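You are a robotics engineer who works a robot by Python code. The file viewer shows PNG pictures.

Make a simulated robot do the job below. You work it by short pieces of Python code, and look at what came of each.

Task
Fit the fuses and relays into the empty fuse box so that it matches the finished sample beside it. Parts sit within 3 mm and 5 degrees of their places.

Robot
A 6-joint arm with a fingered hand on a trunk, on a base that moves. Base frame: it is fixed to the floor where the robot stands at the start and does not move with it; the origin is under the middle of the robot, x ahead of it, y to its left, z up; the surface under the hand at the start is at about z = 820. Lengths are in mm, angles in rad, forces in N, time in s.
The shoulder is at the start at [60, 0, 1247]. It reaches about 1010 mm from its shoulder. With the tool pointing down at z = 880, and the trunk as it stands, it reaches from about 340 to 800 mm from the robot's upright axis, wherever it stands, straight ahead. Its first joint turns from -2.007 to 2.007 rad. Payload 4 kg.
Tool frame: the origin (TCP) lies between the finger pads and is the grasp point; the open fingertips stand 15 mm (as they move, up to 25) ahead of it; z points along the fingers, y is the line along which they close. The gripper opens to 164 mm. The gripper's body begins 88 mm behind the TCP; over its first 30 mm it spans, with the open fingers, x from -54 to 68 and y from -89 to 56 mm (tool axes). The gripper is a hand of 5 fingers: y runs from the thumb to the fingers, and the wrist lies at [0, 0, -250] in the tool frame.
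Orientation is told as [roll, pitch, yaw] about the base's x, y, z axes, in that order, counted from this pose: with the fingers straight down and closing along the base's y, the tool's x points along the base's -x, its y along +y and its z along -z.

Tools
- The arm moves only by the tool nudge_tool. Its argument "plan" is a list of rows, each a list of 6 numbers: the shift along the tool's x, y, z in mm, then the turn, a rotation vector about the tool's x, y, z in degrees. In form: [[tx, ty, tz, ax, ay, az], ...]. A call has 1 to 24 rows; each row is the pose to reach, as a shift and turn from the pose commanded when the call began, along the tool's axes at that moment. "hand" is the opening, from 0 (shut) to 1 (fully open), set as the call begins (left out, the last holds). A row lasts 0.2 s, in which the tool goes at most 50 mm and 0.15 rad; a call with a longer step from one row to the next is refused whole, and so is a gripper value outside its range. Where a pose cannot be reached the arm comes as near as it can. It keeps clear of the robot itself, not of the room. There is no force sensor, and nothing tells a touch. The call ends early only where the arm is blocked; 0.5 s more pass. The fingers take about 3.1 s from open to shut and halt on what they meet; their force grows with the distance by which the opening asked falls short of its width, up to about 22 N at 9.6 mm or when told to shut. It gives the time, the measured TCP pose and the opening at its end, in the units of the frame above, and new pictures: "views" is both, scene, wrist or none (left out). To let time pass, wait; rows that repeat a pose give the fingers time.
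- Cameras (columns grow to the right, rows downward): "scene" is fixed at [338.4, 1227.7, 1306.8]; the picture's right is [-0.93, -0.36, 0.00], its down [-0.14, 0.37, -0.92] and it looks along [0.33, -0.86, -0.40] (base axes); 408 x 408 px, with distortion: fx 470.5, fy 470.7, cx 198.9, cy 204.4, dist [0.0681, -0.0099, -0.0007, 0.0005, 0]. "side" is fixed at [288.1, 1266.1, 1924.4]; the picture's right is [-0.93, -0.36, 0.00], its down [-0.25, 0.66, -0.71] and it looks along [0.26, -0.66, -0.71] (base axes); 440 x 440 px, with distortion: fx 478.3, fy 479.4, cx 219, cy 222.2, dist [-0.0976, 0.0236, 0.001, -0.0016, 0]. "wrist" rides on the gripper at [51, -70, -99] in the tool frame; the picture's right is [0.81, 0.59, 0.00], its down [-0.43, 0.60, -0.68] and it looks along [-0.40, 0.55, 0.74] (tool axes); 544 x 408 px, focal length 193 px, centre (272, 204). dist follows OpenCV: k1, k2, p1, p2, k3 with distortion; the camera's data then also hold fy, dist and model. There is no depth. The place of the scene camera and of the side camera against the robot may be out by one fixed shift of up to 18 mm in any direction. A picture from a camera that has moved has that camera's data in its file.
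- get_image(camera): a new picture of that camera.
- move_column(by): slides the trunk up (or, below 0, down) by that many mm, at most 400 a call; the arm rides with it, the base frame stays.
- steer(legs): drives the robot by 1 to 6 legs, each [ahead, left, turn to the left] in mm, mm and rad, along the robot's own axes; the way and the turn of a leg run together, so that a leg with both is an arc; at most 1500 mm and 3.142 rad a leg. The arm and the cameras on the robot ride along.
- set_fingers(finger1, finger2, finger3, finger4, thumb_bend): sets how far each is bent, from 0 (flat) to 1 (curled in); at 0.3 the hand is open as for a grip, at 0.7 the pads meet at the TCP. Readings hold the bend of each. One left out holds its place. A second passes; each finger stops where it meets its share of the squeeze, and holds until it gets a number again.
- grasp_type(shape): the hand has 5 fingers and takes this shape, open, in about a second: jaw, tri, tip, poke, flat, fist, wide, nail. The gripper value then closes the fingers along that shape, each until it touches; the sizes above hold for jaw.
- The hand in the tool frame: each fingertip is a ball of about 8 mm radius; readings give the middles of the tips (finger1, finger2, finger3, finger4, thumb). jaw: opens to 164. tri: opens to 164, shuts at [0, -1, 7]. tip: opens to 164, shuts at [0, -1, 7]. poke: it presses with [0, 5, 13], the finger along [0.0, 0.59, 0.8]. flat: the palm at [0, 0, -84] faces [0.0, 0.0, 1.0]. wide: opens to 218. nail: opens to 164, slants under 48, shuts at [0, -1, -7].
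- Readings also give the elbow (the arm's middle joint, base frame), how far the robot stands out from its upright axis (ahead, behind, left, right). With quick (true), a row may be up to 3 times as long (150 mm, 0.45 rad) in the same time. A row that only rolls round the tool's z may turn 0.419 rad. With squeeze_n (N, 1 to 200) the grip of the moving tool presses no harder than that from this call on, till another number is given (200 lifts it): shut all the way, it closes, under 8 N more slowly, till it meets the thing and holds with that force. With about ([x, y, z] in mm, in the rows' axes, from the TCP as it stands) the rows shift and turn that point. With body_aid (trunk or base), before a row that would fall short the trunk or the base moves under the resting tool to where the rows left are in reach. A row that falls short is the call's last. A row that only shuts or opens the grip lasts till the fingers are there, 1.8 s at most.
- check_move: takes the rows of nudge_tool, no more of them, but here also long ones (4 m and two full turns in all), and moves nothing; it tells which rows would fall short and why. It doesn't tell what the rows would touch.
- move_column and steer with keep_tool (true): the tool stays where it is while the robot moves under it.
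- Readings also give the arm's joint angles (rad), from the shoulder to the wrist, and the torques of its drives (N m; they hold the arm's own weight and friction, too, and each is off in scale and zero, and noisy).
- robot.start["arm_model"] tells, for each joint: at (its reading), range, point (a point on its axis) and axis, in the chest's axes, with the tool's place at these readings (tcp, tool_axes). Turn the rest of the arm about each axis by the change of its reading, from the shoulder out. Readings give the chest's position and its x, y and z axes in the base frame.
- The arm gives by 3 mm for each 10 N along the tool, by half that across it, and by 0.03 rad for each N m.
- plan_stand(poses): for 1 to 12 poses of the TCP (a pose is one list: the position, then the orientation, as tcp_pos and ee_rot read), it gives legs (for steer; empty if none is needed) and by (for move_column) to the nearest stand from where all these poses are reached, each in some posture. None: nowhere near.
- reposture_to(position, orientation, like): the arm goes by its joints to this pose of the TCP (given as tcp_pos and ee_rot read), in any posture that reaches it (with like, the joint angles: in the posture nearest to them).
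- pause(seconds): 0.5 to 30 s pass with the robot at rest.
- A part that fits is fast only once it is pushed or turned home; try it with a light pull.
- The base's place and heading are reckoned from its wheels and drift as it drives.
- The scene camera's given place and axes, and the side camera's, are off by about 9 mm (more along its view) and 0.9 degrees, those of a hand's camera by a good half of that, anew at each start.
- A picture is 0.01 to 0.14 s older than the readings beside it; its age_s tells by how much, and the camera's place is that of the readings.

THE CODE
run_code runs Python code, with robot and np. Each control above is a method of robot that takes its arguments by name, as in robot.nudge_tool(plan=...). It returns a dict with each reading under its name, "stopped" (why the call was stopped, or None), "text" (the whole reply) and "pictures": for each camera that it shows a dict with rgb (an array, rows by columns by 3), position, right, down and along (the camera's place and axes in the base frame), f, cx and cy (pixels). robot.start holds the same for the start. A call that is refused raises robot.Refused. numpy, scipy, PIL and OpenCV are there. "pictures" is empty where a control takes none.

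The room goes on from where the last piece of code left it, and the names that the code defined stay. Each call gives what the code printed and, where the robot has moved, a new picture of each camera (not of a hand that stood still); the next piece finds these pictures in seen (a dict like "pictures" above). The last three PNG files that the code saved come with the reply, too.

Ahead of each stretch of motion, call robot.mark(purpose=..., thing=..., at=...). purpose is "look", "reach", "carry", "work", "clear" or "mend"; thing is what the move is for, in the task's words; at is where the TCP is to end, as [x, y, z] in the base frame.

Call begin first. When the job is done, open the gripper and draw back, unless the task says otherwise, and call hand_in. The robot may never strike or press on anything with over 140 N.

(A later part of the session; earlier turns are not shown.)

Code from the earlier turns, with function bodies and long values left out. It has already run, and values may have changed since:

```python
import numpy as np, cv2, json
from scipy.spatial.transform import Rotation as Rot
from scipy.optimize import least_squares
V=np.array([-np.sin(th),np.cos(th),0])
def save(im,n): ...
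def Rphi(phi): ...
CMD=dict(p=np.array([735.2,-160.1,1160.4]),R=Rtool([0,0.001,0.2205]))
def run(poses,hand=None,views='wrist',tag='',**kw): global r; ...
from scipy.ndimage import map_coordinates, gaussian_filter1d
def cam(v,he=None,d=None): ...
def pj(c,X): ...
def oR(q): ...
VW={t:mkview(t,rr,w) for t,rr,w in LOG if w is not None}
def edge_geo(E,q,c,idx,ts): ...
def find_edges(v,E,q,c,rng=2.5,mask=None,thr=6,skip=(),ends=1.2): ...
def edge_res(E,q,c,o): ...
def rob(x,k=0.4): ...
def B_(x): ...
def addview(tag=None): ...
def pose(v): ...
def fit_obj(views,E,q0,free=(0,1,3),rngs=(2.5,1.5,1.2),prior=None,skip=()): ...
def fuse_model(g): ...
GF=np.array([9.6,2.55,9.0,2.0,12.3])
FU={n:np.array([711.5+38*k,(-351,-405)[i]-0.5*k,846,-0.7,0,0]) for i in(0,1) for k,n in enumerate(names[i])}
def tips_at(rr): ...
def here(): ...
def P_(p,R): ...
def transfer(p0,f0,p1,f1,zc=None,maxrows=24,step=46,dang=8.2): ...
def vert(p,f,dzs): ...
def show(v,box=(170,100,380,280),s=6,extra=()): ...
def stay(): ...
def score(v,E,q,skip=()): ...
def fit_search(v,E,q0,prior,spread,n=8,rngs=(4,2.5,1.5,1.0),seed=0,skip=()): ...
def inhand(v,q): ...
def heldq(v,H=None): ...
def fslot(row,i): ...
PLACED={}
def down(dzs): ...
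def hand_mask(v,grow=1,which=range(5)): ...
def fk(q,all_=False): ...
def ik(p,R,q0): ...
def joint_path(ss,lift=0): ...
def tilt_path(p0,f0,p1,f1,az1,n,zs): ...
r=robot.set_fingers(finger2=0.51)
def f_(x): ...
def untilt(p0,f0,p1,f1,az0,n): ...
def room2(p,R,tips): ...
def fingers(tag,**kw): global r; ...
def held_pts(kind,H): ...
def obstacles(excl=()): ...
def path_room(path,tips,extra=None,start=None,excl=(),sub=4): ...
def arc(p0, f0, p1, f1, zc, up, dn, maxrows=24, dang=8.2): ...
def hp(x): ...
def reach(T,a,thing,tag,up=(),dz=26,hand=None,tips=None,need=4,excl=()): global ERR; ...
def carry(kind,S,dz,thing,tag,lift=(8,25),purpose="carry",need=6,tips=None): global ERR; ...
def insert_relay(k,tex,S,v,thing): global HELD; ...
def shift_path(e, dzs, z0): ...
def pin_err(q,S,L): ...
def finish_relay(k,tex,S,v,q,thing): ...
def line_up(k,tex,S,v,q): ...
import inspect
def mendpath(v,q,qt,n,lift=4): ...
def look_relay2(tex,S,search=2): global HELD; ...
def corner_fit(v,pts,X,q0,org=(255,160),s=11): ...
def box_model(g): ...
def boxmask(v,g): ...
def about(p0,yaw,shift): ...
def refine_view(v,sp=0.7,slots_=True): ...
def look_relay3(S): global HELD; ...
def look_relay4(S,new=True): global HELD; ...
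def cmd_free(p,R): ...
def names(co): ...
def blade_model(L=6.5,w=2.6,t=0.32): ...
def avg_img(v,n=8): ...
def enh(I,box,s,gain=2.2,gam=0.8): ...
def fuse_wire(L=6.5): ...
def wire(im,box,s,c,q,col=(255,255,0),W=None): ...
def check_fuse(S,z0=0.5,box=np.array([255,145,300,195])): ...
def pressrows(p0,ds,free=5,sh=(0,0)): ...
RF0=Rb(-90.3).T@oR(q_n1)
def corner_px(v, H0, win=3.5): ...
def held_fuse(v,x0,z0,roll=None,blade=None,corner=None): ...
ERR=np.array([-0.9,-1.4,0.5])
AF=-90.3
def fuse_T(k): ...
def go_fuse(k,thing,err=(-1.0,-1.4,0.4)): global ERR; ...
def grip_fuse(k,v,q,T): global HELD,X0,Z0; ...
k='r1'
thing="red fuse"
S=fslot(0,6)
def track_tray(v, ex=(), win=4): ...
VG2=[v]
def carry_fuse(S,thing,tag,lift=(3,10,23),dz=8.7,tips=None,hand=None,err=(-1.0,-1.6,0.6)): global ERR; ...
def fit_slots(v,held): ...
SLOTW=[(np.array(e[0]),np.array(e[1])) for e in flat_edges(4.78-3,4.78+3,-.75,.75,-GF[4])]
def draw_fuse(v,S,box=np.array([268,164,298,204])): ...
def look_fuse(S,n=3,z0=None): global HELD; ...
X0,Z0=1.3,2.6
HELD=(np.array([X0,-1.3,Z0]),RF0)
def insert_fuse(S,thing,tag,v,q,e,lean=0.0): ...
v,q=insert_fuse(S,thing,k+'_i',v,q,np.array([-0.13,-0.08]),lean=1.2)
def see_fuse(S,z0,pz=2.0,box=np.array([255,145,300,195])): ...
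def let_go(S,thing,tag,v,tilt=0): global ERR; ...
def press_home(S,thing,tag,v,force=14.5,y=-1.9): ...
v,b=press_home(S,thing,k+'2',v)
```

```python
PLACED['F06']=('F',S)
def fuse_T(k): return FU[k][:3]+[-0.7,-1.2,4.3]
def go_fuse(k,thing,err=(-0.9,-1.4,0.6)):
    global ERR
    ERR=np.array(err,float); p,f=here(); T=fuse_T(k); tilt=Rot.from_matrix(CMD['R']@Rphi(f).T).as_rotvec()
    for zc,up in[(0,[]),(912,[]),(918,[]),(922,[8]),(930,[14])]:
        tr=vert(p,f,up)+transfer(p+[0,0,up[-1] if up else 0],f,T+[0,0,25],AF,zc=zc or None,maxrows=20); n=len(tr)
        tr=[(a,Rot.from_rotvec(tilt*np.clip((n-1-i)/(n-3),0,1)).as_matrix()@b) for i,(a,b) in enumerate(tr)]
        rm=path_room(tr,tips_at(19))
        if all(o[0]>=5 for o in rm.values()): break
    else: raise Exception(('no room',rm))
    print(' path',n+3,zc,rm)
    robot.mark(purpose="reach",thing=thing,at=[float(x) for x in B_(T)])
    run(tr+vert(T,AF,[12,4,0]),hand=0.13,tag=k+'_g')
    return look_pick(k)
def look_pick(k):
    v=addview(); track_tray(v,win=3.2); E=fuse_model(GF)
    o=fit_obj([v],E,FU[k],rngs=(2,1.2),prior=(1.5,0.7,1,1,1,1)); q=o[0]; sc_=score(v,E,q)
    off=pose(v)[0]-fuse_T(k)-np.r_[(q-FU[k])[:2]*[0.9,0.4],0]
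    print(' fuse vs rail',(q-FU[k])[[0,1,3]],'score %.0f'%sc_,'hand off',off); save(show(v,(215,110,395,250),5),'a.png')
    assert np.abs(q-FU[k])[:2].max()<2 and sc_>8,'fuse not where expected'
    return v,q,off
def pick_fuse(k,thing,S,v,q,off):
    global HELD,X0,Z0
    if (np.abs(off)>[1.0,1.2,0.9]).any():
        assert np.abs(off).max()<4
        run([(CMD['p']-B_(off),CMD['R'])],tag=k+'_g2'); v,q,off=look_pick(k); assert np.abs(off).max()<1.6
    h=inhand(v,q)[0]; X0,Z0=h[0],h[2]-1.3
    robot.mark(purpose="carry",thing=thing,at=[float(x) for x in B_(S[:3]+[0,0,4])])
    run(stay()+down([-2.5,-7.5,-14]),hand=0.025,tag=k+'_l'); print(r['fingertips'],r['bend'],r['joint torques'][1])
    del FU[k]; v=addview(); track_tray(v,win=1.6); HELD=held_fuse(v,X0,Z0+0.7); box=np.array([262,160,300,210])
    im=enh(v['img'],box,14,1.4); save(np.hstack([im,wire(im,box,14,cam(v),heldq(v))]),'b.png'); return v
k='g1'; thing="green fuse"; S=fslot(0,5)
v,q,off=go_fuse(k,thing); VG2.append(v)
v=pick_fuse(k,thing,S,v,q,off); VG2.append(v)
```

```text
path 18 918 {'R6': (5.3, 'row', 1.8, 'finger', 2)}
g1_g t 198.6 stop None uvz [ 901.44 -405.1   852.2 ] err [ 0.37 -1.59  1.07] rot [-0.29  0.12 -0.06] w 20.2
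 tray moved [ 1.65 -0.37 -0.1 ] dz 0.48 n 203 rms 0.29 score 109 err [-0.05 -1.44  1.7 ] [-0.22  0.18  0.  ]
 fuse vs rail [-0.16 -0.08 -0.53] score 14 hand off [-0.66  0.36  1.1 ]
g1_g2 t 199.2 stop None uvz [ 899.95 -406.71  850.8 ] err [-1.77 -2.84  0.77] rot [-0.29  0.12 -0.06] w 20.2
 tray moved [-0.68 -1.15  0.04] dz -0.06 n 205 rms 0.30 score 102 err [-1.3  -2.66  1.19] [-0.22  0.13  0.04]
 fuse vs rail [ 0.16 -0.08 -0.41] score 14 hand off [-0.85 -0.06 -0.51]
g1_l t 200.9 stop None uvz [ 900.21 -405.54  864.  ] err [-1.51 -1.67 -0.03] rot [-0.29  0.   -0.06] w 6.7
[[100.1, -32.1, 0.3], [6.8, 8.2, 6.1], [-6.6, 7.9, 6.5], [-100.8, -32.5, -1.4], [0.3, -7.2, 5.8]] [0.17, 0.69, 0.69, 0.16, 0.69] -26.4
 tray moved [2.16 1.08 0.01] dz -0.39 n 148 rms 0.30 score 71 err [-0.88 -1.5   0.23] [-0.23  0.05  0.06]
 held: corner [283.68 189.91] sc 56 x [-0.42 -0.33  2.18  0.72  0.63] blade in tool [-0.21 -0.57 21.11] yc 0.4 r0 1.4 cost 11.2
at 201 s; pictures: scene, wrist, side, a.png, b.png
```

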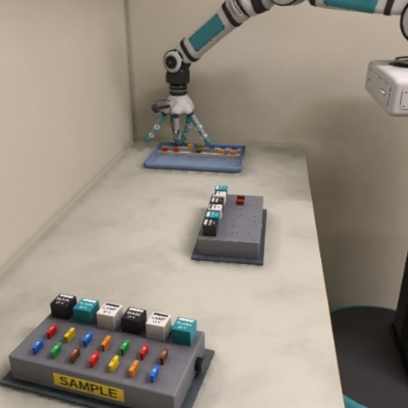

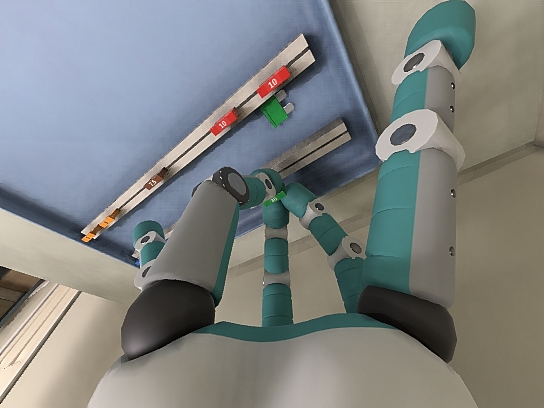

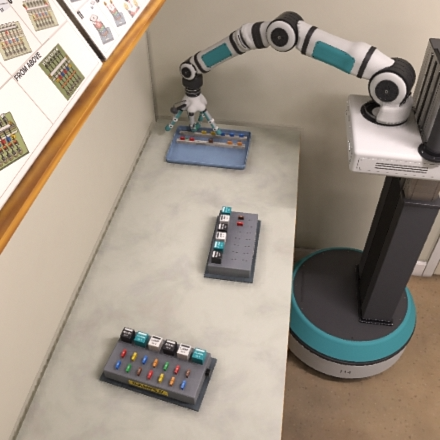

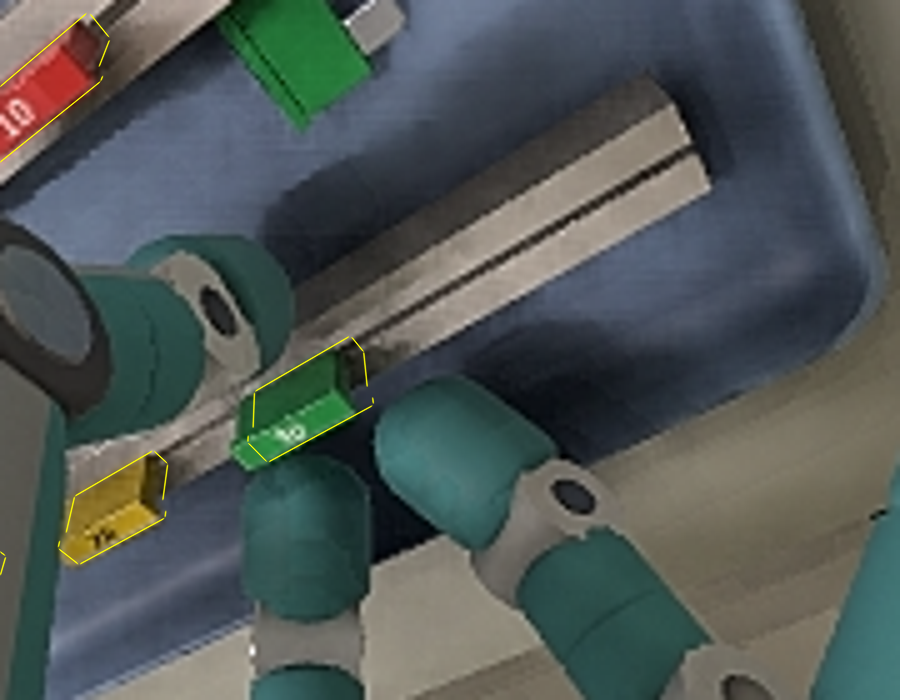

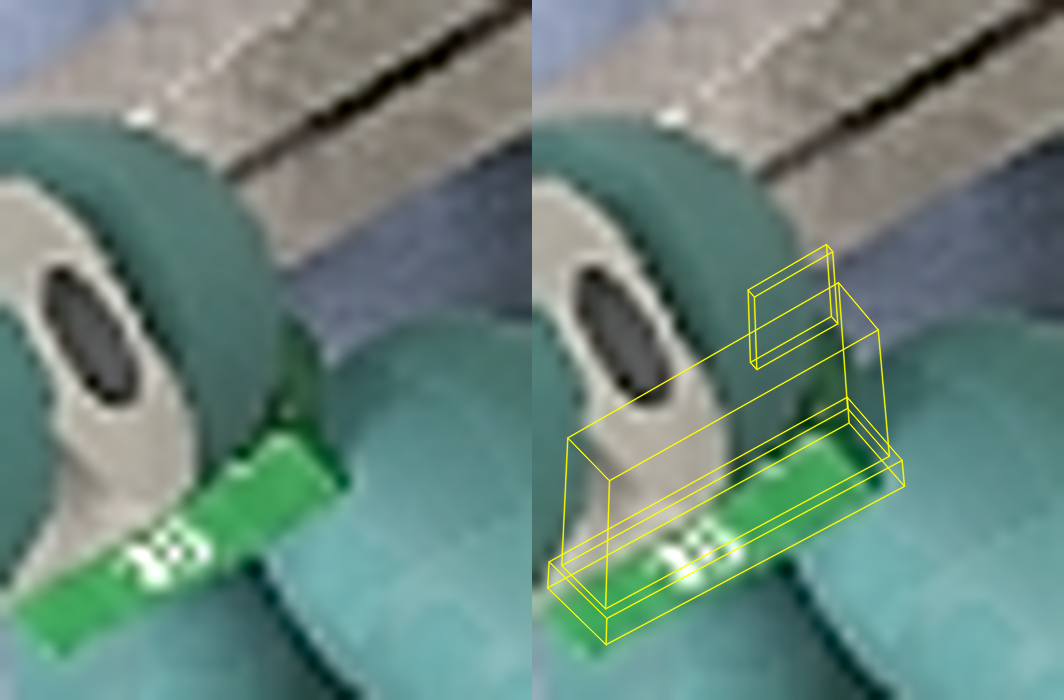

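```python
X0,Z0=-2.05,2.6; HELD=(np.array([X0,-0.6,Z0]),RF0)
carry_fuse(S,thing,k+'_t',lift=(9,))
def draw_fuse(v,S,box=np.array([258,166,296,212]),s=17):
    I=v['avg']; im=enh(I,box,s,160/np.percentile(I[166:204,278:298].max(2),85))
    save(np.hstack([im,wire(wire(im,box,s,cam(v),heldq(v)),box,s,cam(v),S,(255,0,255),SLOTW)]),'a.png')
v,q=look_fuse(S)
```

```text
path 20 30 925 {} end {'F06': (4.2, 'row', 3.0, 'finger', 3), 'box': (2.2, 'row', 3.0, 'finger', 6), 'R5': (6.8, 'row', 3.0, 'finger', 2)}
g1_t t 206.0 stop None uvz [659.95 142.37 887.3 ] err [-0.97 -2.9  -0.83] rot [-0.34  0.12 -0.06] w 6.3
 box: n 7 med 0.07 max 1.05 d [-0.67  0.58  0.01] sig [0.23 0.1  0.43] err [-1.22 -1.87  0.59] [-0.29  0.16  0.03]
 held: corner [282.62 190.35] sc 43 x [-1.98  0.21  3.    0.84 -0.22] blade in tool [-2.05 -0.07 21.93] yc 0.4 r0 1.4 cost 0.3
 fuse-home [-0.16 -1.09  8.3  -0.03  0.55  0.38] blades [-0.29 -0.91] TCP-S [ 1.83 -0.88 11.29] tq -20.74 tips [[6.8, 8.2, 6.1], [-6.6, 7.9, 6.5], [0.3, -7.2, 5.8]]
at 206 s; pictures: scene, wrist, side, a.png
```

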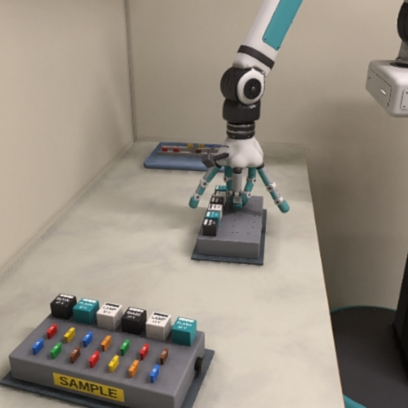

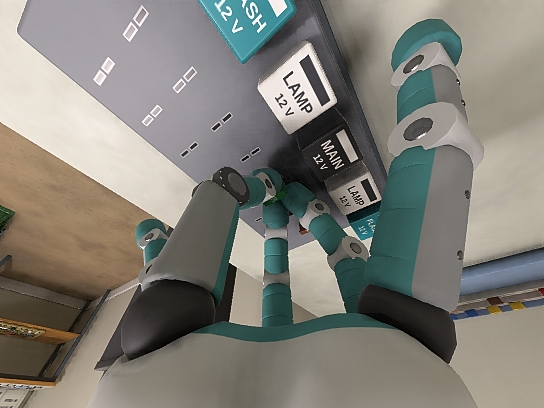

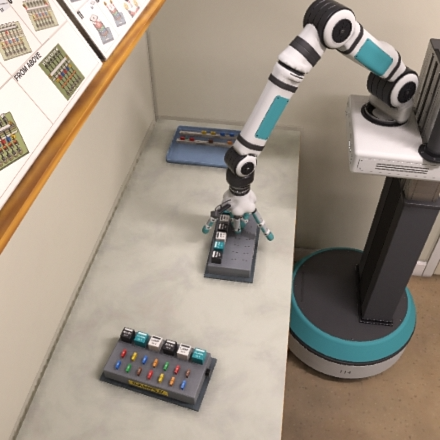

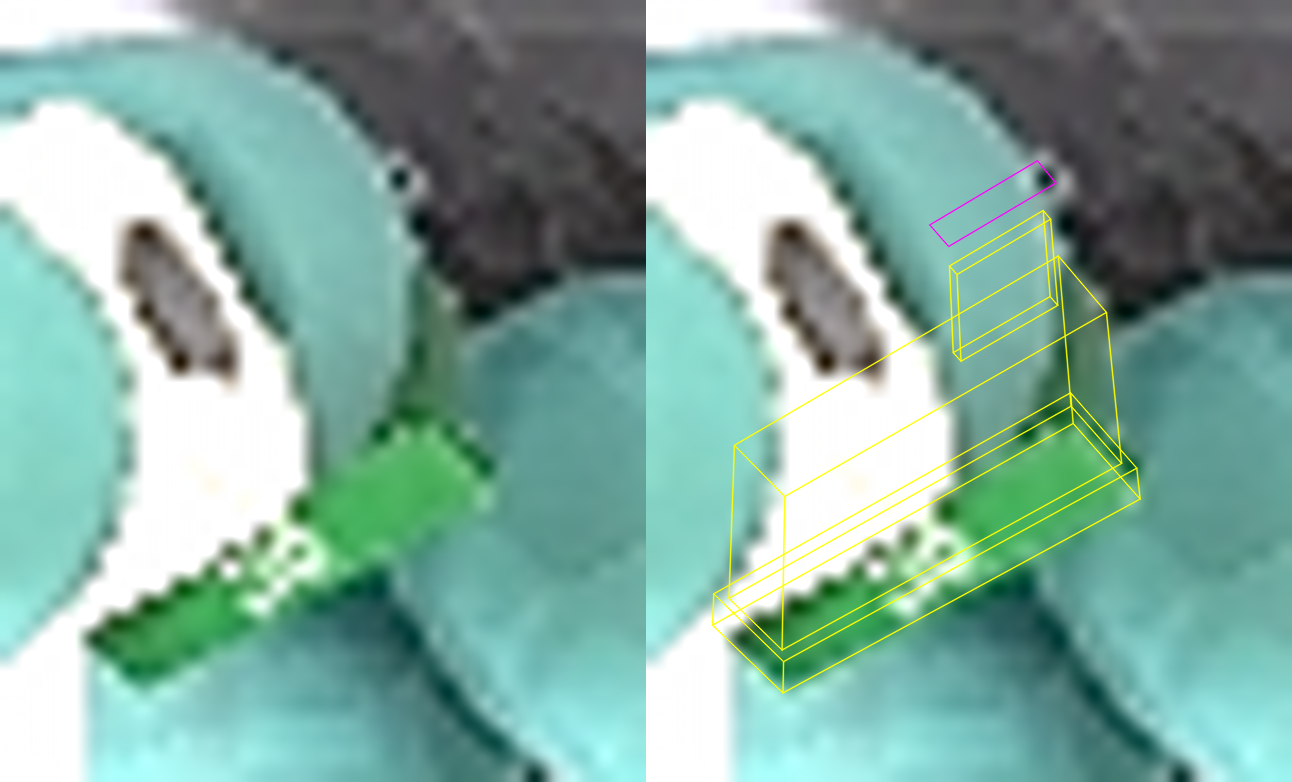

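```python
v,q=insert_fuse(S,thing,k+'_i',v,q,np.array([-0.1,-0.95]),lean=0.6)
```

```text
g1_i t 207.7 stop None uvz [660.72 144.45 880.1 ] err [ 0.35 -1.56  3.57] rot [-0.29 -0.11  0.11] w 6.6
 box: n 6 med 0.10 max 1.07 d [-1.08  0.15  0.76] sig [0.26 0.11 0.46] err [-0.08 -1.99  4.88] [-0.27 -0.14  0.09]
 held: corner [284.47 190.56] sc 45 x [-0.95  0.53  2.46  4.57 -0.27] blade in tool [-1.04 -0.97 21.34] yc -0.3 r0 4.0 cost 3.5
 fuse-home [ 1.47 -0.79  1.53  0.03  4.3   0.14] blades [1.43 0.63] TCP-S [ 2.42 -0.25  3.98] tq -16.42 tips [[6.3, 7.6, 6.1], [-6.6, 7.9, 6.5], [0.1, -8.3, 4.9]]
at 208 s; pictures: scene, wrist, side, a.png
```

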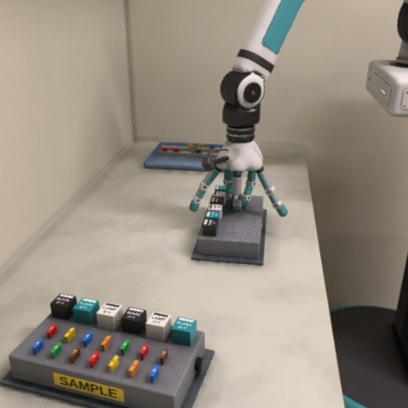

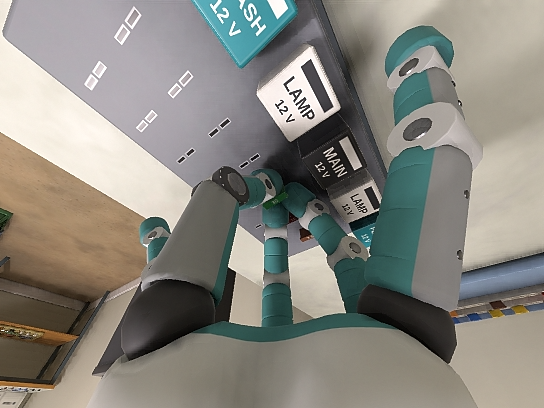

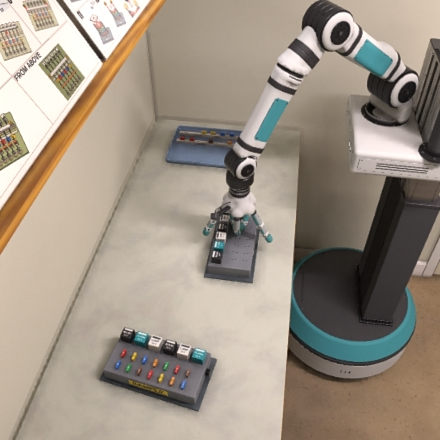

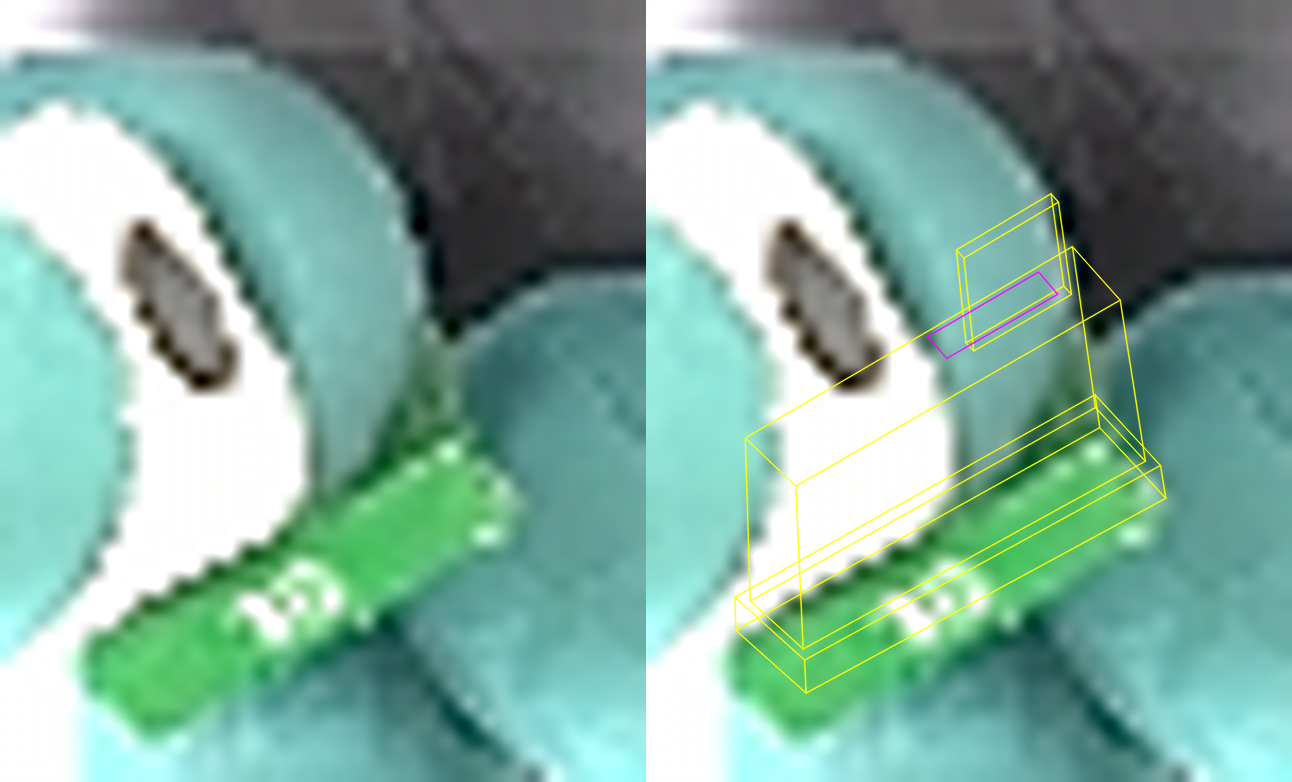

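```python
def top_fit(v,S,pts,org=(258,166),s=17):
    px=(np.array(pts,float)+.5)/s-.5+org; X=np.array([[1,1,0],[1,-1,0],[-1,-1,0],[-1,1,0]])*[GF[0]-.1,GF[1]-.1,0]; c=cam(v)
    for z in(1.5,3,4.5,6.5):
        mk=lambda x:np.r_[S[:2]+x[:2],S[2]+z,S[3]+x[2],x[3],x[4]]
        s_=least_squares(lambda x:np.r_[(pj(c,X@oR(mk(x)).T+mk(x)[:3])-px).ravel()/0.3,x[2]/3,x[3]/6,x[4]/6],np.zeros(5))
        q=mk(s_.x); print(z,s_.x,'cost %.1f'%s_.cost,'blades',pin_err(q,S,GF[4]+z),'in hand',inhand(v,q)[0])
top_fit(v,S,[[452,437],[517,508],[152,738],[78,657]])
```

```text
1.5 [ 0.61 -1.71 -2.38 -3.79  8.67] cost 5.5 blades [-1.53 -2.53] in hand [-1.81  1.46  2.49]
3 [ 1.33 -0.63 -1.57 -3.13  7.26] cost 3.6 blades [-0.64 -1.41] in hand [-1.09  0.38  0.98]
4.5 [ 2.05  0.45 -0.69 -2.59  5.77] cost 2.5 blades [ 0.34 -0.29] in hand [-0.37 -0.69 -0.52]
6.5 [ 3.01  1.89  0.53 -2.09  3.75] cost 2.0 blades [1.78 1.2 ] in hand [ 0.59 -2.13 -2.52]
at 208 s; pictures: none, as the robot has not moved
```

```python
v,b=let_go(S,thing,k,v)
```

```text
g1_r t 209.0 stop None uvz [657.38 144.17 900.5 ] err [-1.59 -1.1  -0.03] rot [-0.29  0.    0.11] w 16.9
 box: n 9 med 0.07 max 0.98 d [-0.06 -0.26 -0.1 ] sig [0.2  0.11 0.43] err [-1.17 -1.78  0.4 ] [-0.25  0.06  0.12]
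 fuse-home [ 0.06 -0.13  4.29  0.06 -1.1  -0.25] score 5.7 21 TCP-S [-0.07 -0.78 23.5 ]
at 209 s; pictures: scene, wrist, side, a.png
```

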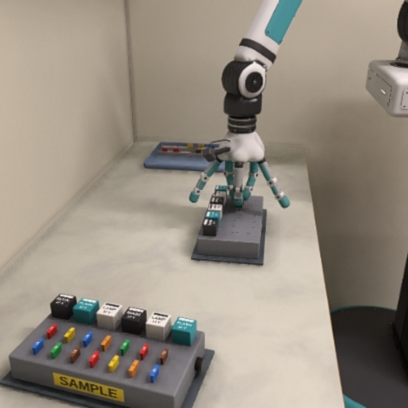

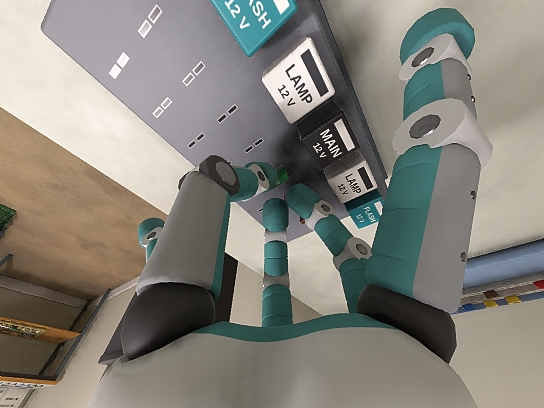

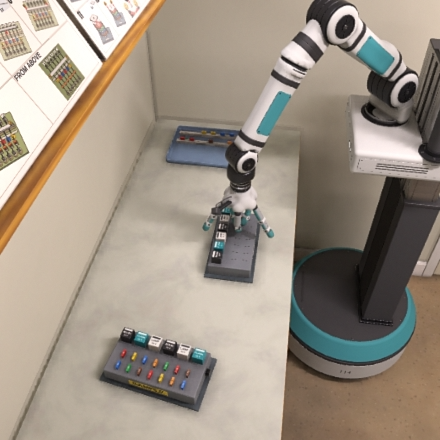

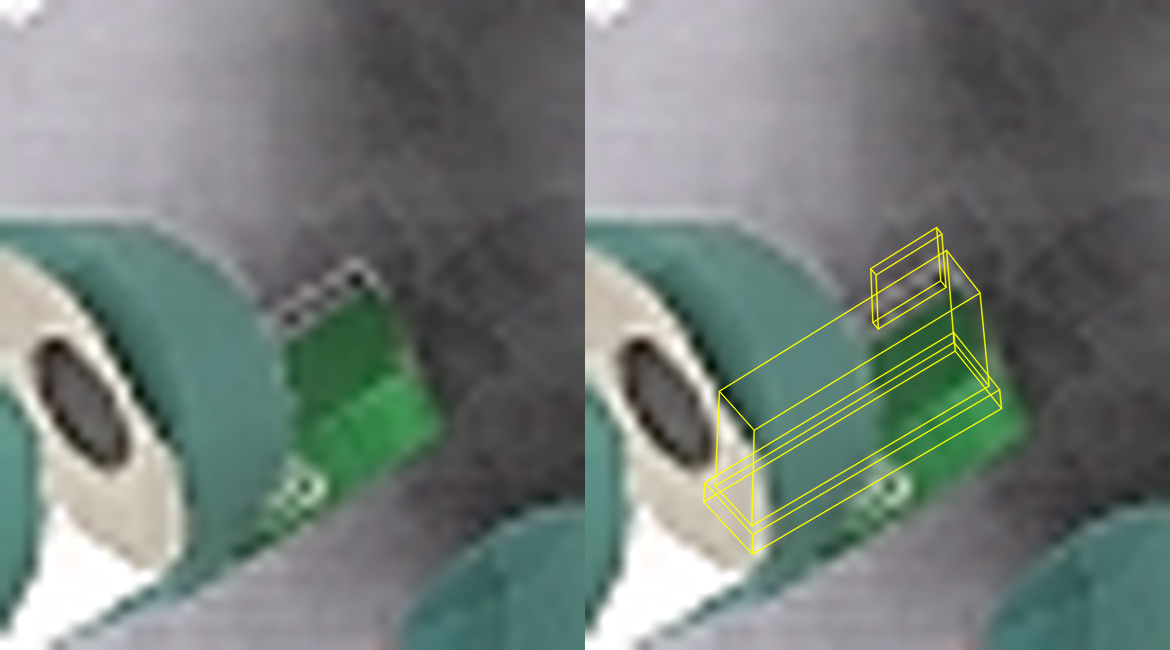

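```python
exec(inspect.getsource(press_home).replace('0.18*d','0.07*d').replace('y=-1.9','y=-1.8'))
v,b=press_home(S,thing,k,v)
```

```text
g1_pr t 211.1 stop None uvz [658.08 144.53 892.6 ] err [ 0.87  1.21 16.08] rot [ 0.34 -0.52  0.23] w 0.0
 box: n 8 med 0.10 max 0.91 d [-0.05  0.44  0.11] sig [0.23 0.11 0.44] err [ 0.74  1.03 16.  ] [ 0.36 -0.5   0.24]
 pressed: TCP-S [ 0.07  0.08 15.1 ] tq -3.36 [[6.1, 4.3, 9.5], [-5.9, 3.9, 8.8], [0.6, -3.8, 6.0]]
g1_u t 212.2 stop None uvz [658.62 142.36 905.4 ] err [-0.44 -1.96  0.38] rot [-0.17  0.06  0.11] w 12.9
 box: n 9 med 0.10 max 1.06 d [-0.37  0.37 -0.48] sig [0.22 0.11 0.48] err [-1.32 -2.14  0.81] [-0.25  0.04  0.13]
 fuse-home [-0.   -0.09  0.44 -0.01 -3.37  0.01] score 8.4 20 TCP-S [-0.13 -2.09 28.41]
at 212 s; pictures: scene, wrist, side, b.png
```

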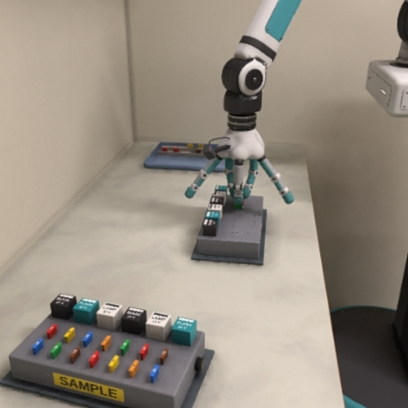

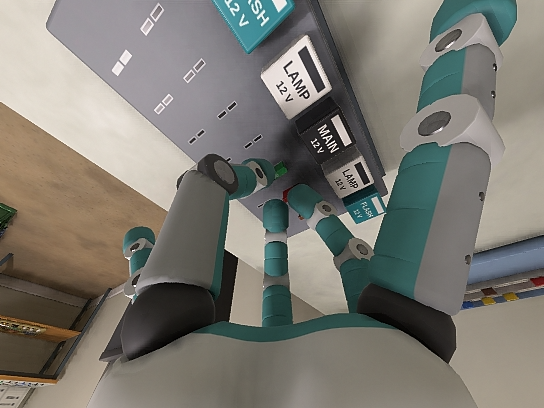

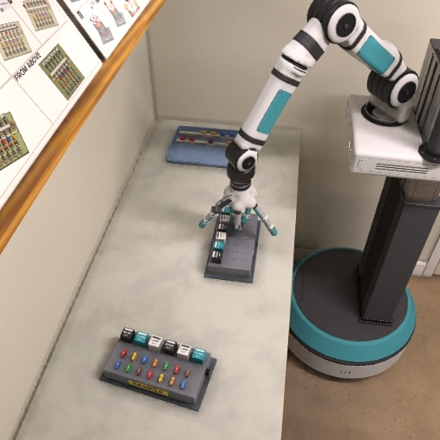

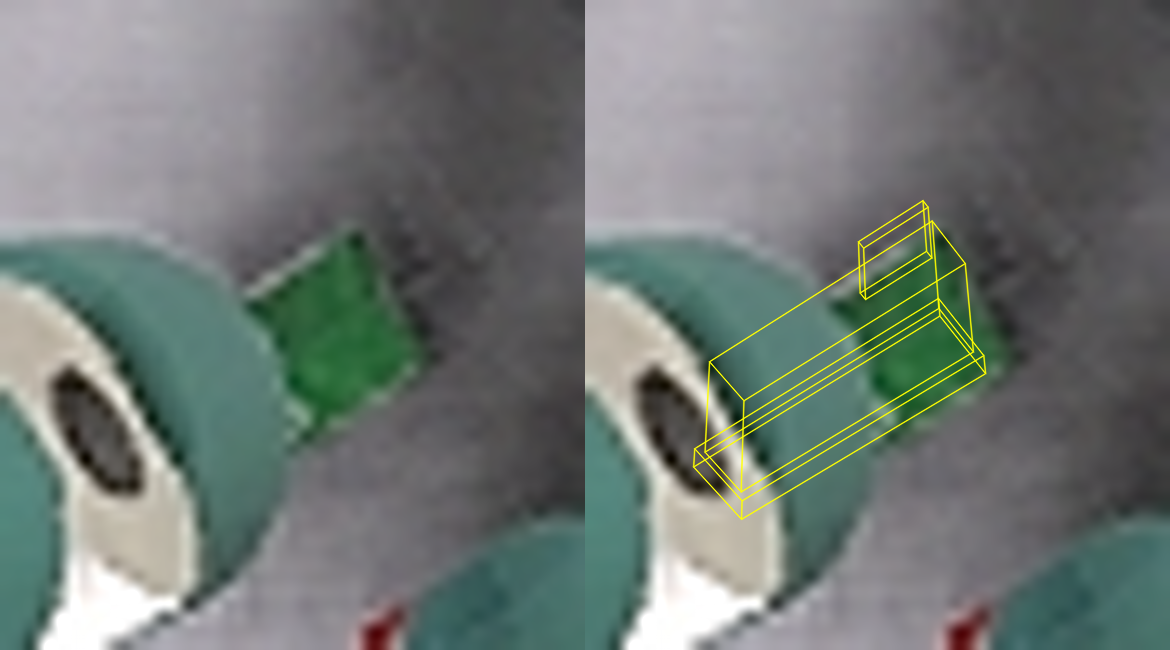

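```python
def see_fuse(S,z0,pz=2.0,box=np.array([255,145,300,195]),v=None):
    if v is None: v=addview(); fit_slots(v,('F+',S+[0,0,z0,0,0,0]))
    v['mask']=hand_mask(v,0); E=fuse_model(GF); c=cam(v); best=None
    # the fuse pivots in the slots' mouth: free are its height and two leans
    def mk(x): q=np.r_[0,0,0,S[3],x[1],x[2]]; q[:3]=S[:3]-[-x[3],-x[4],GF[4]]+oR(q)@[0,0,GF[4]+x[0]]; return q
    for z in(z0-1,z0+1):
      for tx in(-3,3):
        for ty in(-6,0,6):
            x=np.array([z,tx,ty,0,0.])
            for rng in(1.8,1.2,1):
                o=find_edges(v,E,mk(x),c,rng,v['mask'])
                f=lambda y:np.r_[rob(edge_res(E,mk(y),c,o))/0.4,(y-[z0,0,0,0,0])/[pz,4,6,.3,.3]]
                x=least_squares(f,x,x_scale=[1,3,3,.3,.3],max_nfev=8).x
            sc_=score(v,E,mk(x))-0.25*np.sum(((x-[z0,0,0,0,0])/[pz,4,6,.3,.3])**2)
            if best is None or sc_>best[1]: best=(mk(x),sc_,x)
    print(' proud %.2f roll %.1f pitch %.1f'%tuple(best[2][:3]),best[2][3:],'score %.1f'%best[1],'TCP-S',pose(v)[0]-S[:3])
    im=enh(v['img'],box,9,1.7); return v,best,np.hstack([im,wire(im,box,9,c,S,(255,255,0)),wire(im,box,9,c,best[0],(0,255,255))])
ims=[]
for t,S_,z in(('g1_u',S,0),('r12_u',fslot(0,6),0),('n1_u2',fslot(0,7),0)):
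    ims.append(see_fuse(S_,z,v=VW[t])[2])
save(np.vstack(ims),'a.png')
```

```text
proud -0.10 roll 1.8 pitch -0.2 [0.01 0.01] score 7.5 TCP-S [-0.13 -2.09 28.41]
 proud -0.65 roll -1.2 pitch -6.0 [-0.07  0.08] score 10.5 TCP-S [-0.3  -2.   27.52]
 proud -1.18 roll -3.2 pitch -1.9 [-0.08  0.1 ] score 10.2 TCP-S [ 0.32 -0.95 27.06]
at 212 s; pictures: a.png
```

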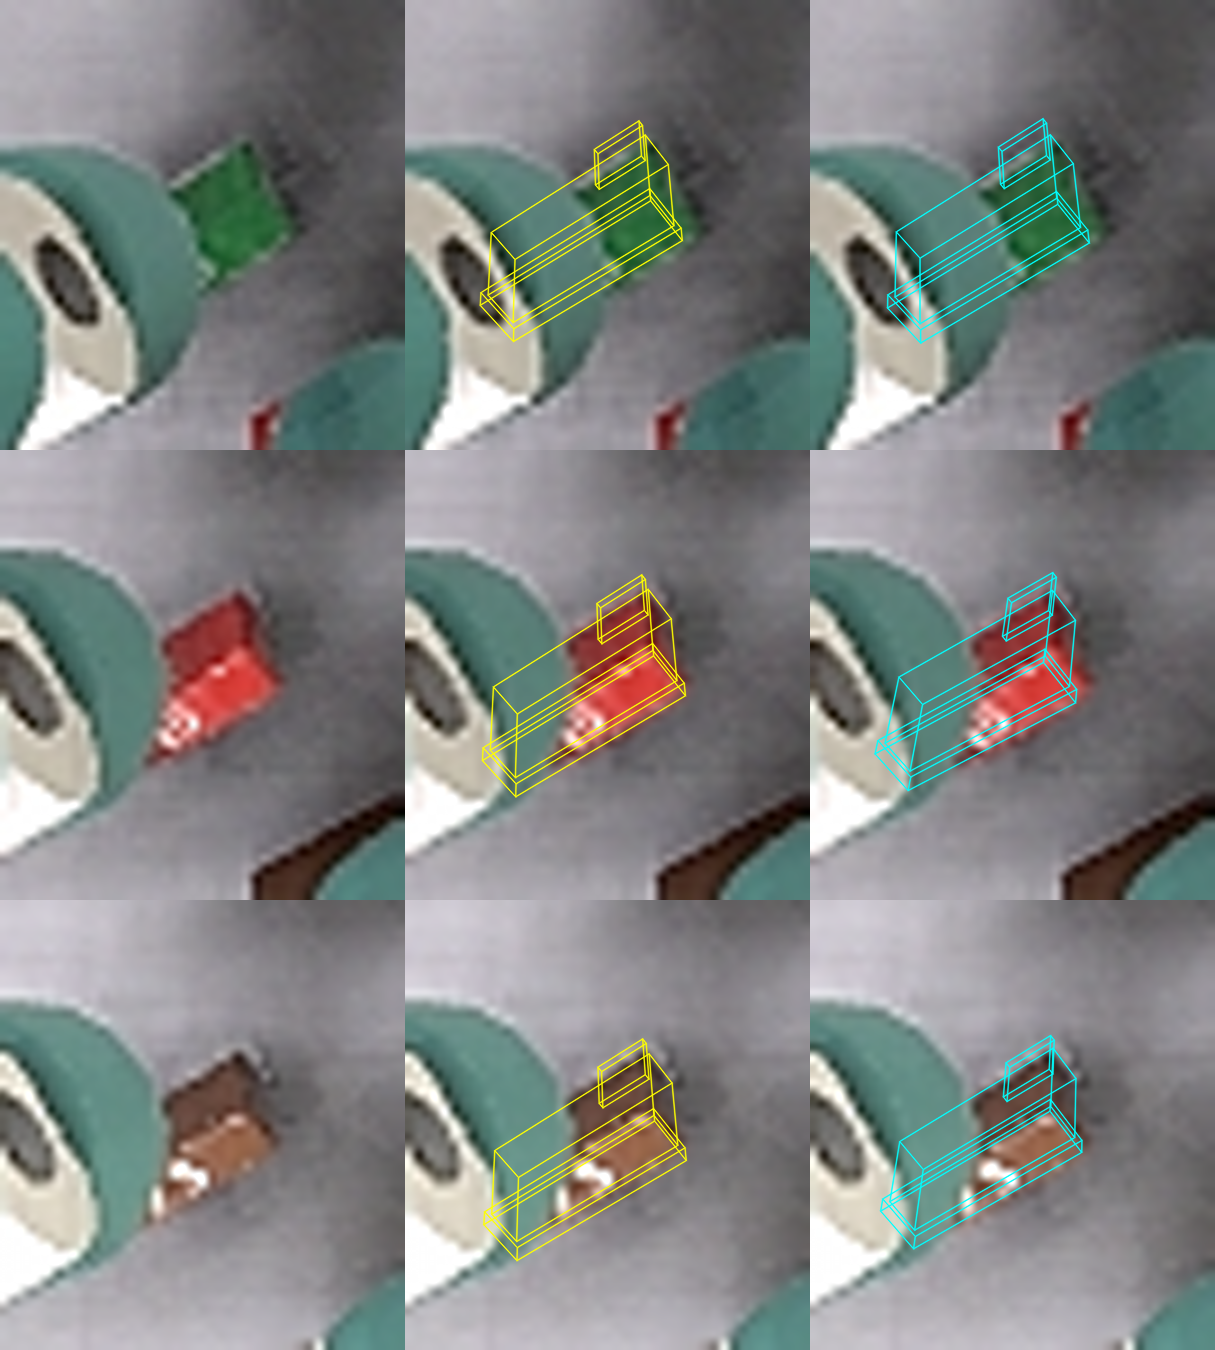

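```python
CHAN={'r':(1,-.5,-.5),'n':(1,-.3,-.7),'o':(1,0,-1),'y':(.3,.7,-1),'g':(-.15,1,-.85),'b':(-.1,-.9,1)}
def chan(v,col): return v.get('avg',v['img'])@np.array(CHAN[col],np.float32)
def edges_c(v,C,E,q,c,rng,mask,thr=3):
    R=oR(q); idx=[];ts=[]
    for j,(a,b,n1,n2,rho) in enumerate(E):
        A,B=R@a+q[:3],R@b+q[:3]; d=c[0]-(A+B)/2
        if ((R@n1)@d)*((R@n2)@d)>0 or (A-c[0])@c[1][2]<10: continue
        u=pj(c,[A,B]); L=np.linalg.norm(u[1]-u[0])
        if L<2.2: continue
        n=int(max(1,(L-2)/1.0))
        for t in(np.linspace(1/L,1-1/L,n) if n>1 else[.5]): idx.append(j); ts.append(t)
    if not idx: return None
    idx=np.array(idx);ts=np.array(ts); u,n=edge_geo(E,q,c,idx,ts); cen=pj(c,[q[:3]-R[:,2]*GF[4]/2])[0]
    no=n*np.sign(((u-cen)*n).sum(1))[:,None]
    hull=cv2.convexHull(pj(c,np.array([e[i] for e in E for i in(0,1)])@R.T+q[:3]).astype(np.float32))
    ok=np.array([cv2.pointPolygonTest(hull,(float(a),float(b)),True)<0.6 for a,b in u])&(u[:,0]>4)&(u[:,0]<539)&(u[:,1]>4)&(u[:,1]<403)
    ok&=~mask[np.clip(u[:,1].round().astype(int),0,407),np.clip(u[:,0].round().astype(int),0,543)]
    if ok.sum()<2: return None
    idx,ts,u,no=idx[ok],ts[ok],u[ok],no[ok]; ss=np.arange(-rng-1.5,rng+1.51,.25); Q=u[:,None]+no[:,None]*ss[None,:,None]
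    pr=map_coordinates(C,[Q[...,1],Q[...,0]],order=1); g=-gaussian_filter1d(pr,2,axis=1,order=1)*4
    out=np.stack([pr[:,min(len(ss)-1,j+6)] for j in range(len(ss))],1); g2=g*(out<0.55*pr.max(1,keepdims=True))
    sc_=g2*np.exp(-.5*(ss/rng)**2); sc_[:,np.abs(ss)>rng]=0; j=np.clip(sc_.argmax(1),1,len(ss)-2); ar=np.arange(len(j))
    y0,y1,y2=g[ar,j-1],g[ar,j],g[ar,j+1]; good=(sc_[ar,j]>thr)&(y1>=y0)&(y1>=y2); off=ss[j]+.125*(y0-y2)/np.minimum(y0-2*y1+y2,-1e-6)
    if good.sum()<2: return None
    return dict(idx=idx[good],ts=ts[good],u=(u+no*off[:,None])[good],w=np.ones(good.sum()))
def fit_c(v,col,mk,x0,sig,starts,mask,E=None,rngs=(3,1.8,1.2),c=None):
    E=E or fuse_model(GC); C=chan(v,col); c=c or cam(v); best=None; x0=np.array(x0,float); sig=np.array(sig,float)
    for st in starts:
        x=x0+st
        for rng in rngs:
            o=edges_c(v,C,E,mk(x),c,rng,mask)
            if o is None: break
            f=lambda y:np.r_[rob(edge_res(E,mk(y),c,o),max(.4,rng/3))/0.4,(y-x0)/sig]
            s=least_squares(f,x,x_scale=sig,max_nfev=10,jac=lambda y:np.stack([(f(y+e*h)-f(y-e*h))/(2*h) for e,h in zip(np.eye(len(y)),np.full(len(y),.02))],1)); x=s.x
        if o is None: continue
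        e=edge_res(E,mk(x),c,o); sc_=np.exp(-.5*(e/.35)**2).sum()-.25*np.sum(((x-x0)/sig)**2)
        if best is None or sc_>best[1]: best=(x,sc_,o,np.sqrt(np.diag(np.linalg.pinv(s.jac.T@s.jac))))
    return best
GC=np.array(GF)
# calibrate the outline's size on tray fuses seen before the tray slid
FU0={n_:np.r_[(712.04+38*i,-351.95-.213*i) if rw==0 else(711.64+38*i,-406.92-.213*i),847.43,-.32,0,0] for rw,L in enumerate((['o1','o2','n1','n2','r1','r2','r3'],['b1','b2','b3','y1','y2','g1','g2'])) for i,n_ in enumerate(L)}
for it in range(2):
    O=[]
    for t in('n1_h','n1_g','bB_h','bB_g','bA_h','wB_h'):
        v_=VW[t]
        for n_,q_ in FU0.items():
            o=edges_c(v_,chan(v_,n_[0]),fuse_model(GC),q_,cam(v_),1.3,hand_mask(v_,2))
            if o is not None: O.append((cam(v_),q_,o))
    f=lambda g:np.concatenate([rob(edge_res(fuse_model(g[:5]),q_+[0,0,g[5],0,0,0],c,o))/.4 for c,q_,o in O]+[(g-np.r_[GF,0])/.5])
    s=least_squares(f,np.r_[GC,0]); GC=s.x[:5]; print(s.x,len(s.fun),np.sqrt(2*s.cost/len(s.fun))*.4)
def see_fuse(S,col,z0,pz=2.0,box=np.array([255,145,300,195]),v=None):
    if v is None: v=addview(); fit_slots(v,('F+',S+[0,0,z0,0,0,0]))
    def mk(x): q=np.r_[0,0,0,S[3],x[1],x[2]]; q[:3]=S[:3]-[-x[3],-x[4],GF[4]]+oR(q)@[0,0,GC[4]+x[0]]; return q
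    b=fit_c(v,col,mk,[z0,0,0,0,0],[pz,4,5,.25,.25],[np.array([a,0,t,0,0]) for a in(-1,1) for t in(-5,0,5)],hand_mask(v,0))
    print(' proud %.2f roll %.1f pitch %.1f'%tuple(b[0][:3]),b[0][3:],'sig',b[3][:3],'score %.1f'%b[1],'TCP-S',pose(v)[0]-S[:3])
    im=enh(v['img'],box,9,1.7); im3=wire(im,box,9,cam(v),mk(b[0]),(0,255,255))
    for u in b[2]['u']: cv2.circle(im3,tuple(int(a) for a in((u-box[:2]+.5)*9)),1,(255,0,255),-1)
    return v,b,np.hstack([im,wire(im,box,9,cam(v),S,(255,255,0)),im3])
ims=[see_fuse(S_,col,z,v=VW[t])[2] for t,S_,col,z in(('g1_u',S,'g',0),('r12_u',fslot(0,6),'r',0),('n1_u2',fslot(0,7),'n',0),('g1_r',S,'g',3),('r1_pr',fslot(0,6),'r',0),('n1_u',fslot(0,7),'n',0))]
save(np.vstack(ims[:3]),'a.png')
```

```text
[ 9.3   2.43  8.91  1.85 12.28  0.08] 745 0.1363296589280679
[ 9.35  2.45  8.92  1.8  12.3   0.03] 883 0.1296359953994268
 proud 1.74 roll 0.7 pitch 3.3 [ 0.   -0.05] sig [0.67 1.39 3.86] score 11.5 TCP-S [-0.13 -2.09 28.41]
 proud -0.42 roll 1.5 pitch 2.7 [-0.    0.02] sig [0.55 1.09 2.38] score 20.3 TCP-S [-0.3  -2.   27.52]
 proud -1.06 roll -0.1 pitch 2.1 [-0.    0.03] sig [0.57 1.15 2.5 ] score 18.6 TCP-S [ 0.32 -0.95 27.06]
 proud 4.78 roll 1.2 pitch 5.0 [-0.05 -0.03] sig [0.71 1.41 1.72] score 15.9 TCP-S [-0.07 -0.78 23.5 ]
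 proud 1.41 roll -7.2 pitch 0.3 [-0.   -0.09] sig [0.78 1.59 3.48] score 10.4 TCP-S [ 0.27  0.17 30.88]
 proud 2.20 roll 0.5 pitch 1.6 [ 0.   -0.07] sig [0.69 1.48 2.78] score 13.4 TCP-S [ 0.3  -0.35 31.47]
at 212 s; pictures: a.png
```

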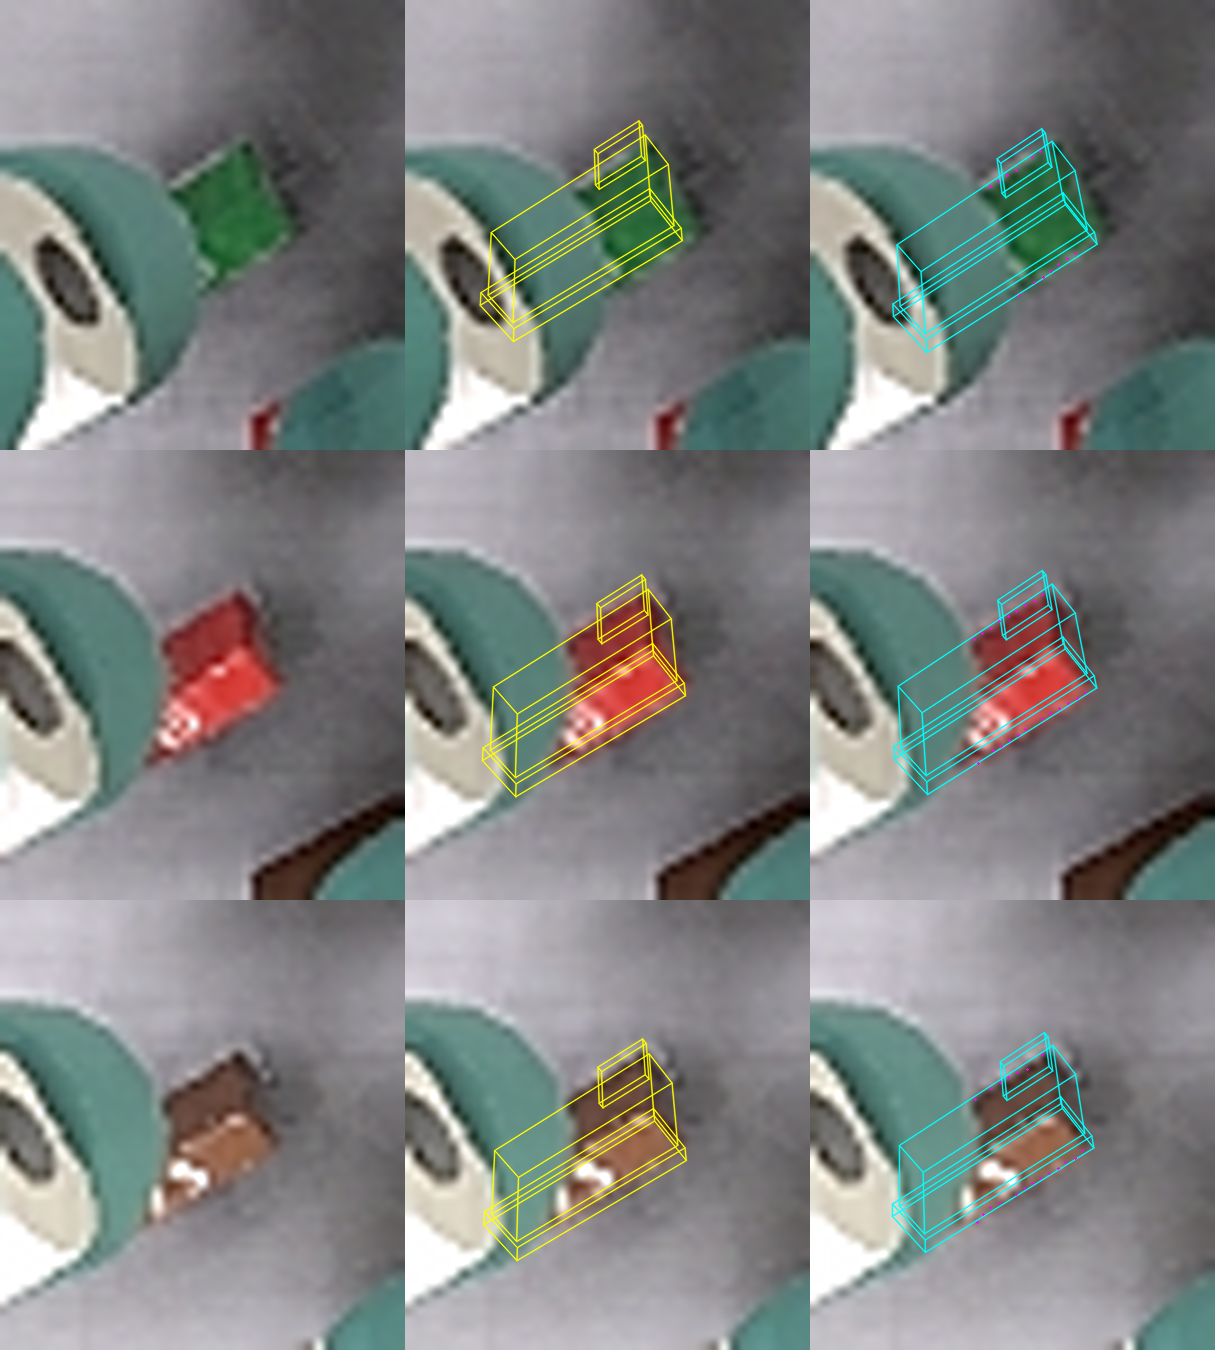

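```python
def press_home(S,thing,tag,v,force=16,x=0.0,y=-3.0,drag=0.0,end=28):
    robot.mark(purpose="work",thing=thing,at=[float(a) for a in B_(S[:3]+[0,0,14])])
    p,R=pose(v); e=(p+R@[-x,y,16])-S[:3]; h=p[2]-S[2]; p0=CMD['p'].copy()
    def row(z):   # z: asked TCP height over the seated fuse's top
        d=np.clip(18.5-z,0,None)*0.75; return (p0+B_([-e[0]-(0.13+drag)*d,-e[1]-0.12*d,z-h]),CMD['R'])
    zb=14.3-force
    run((stay() if r['gripper_width']>3 else[])+[row(z) for z in(21,15,9,3,zb+.3,zb)],hand=0,tag=tag+'_pr')
    v=addview(); fit_slots(v,('F+',S)); hp_=pose(v)[0]-S[:3]; print(' pressed: TCP-S',hp_,'tq',r['joint torques'][1],[r['fingertips'][i] for i in(1,2,4)])
    robot.mark(purpose="clear",thing=thing,at=[float(a) for a in B_(S[:3]+[0,0,end])])
    run([row(z) for z in(11,20,end)],hand=0.13,tag=tag+'_u')
    v,b,im=see_fuse(S,thing[0] if thing[:2]!='br' else'n',0.3,box=np.array([255,143,300,193])); save(im,'b.png'); return v,b
v,b=press_home(S,thing,k+'2',VW['g1_u'],force=17.5,x=-2,drag=0.06)
```

```text
g12_pr t 214.8 stop None uvz [655.89 143.48 889.1 ] err [ 1.8   1.95 15.69] rot [ 0.46 -0.57  0.11] w 0.0
 box: n 7 med 0.09 max 0.66 d [-0.51  0.46  0.31] sig [0.21 0.11 0.42] err [ 0.46  2.46 16.16] [ 0.42 -0.52  0.12]
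 pressed: TCP-S [-3.32 -0.28 12.14] tq -3.05 [[5.3, 7.4, 10.7], [-6.0, 7.5, 8.1], [0.6, -2.1, 3.7]]
g12_u t 215.9 stop None uvz [657.61 141.97 904.1 ] err [ 0.42 -1.52 -0.51] rot [-0.29  0.12  0.11] w 16.1
 box: n 7 med 0.06 max 0.55 d [-1.    0.01  0.28] sig [0.17 0.09 0.38] err [-0.83 -1.56  0.58] [-0.24  0.16  0.12]
 proud -0.47 roll 1.1 pitch -0.6 [-0.14  0.11] sig [0.56 1.19 2.48] score 17.5 TCP-S [-1.52 -2.35 27.77]
at 216 s; pictures: scene, wrist, side, b.png
```

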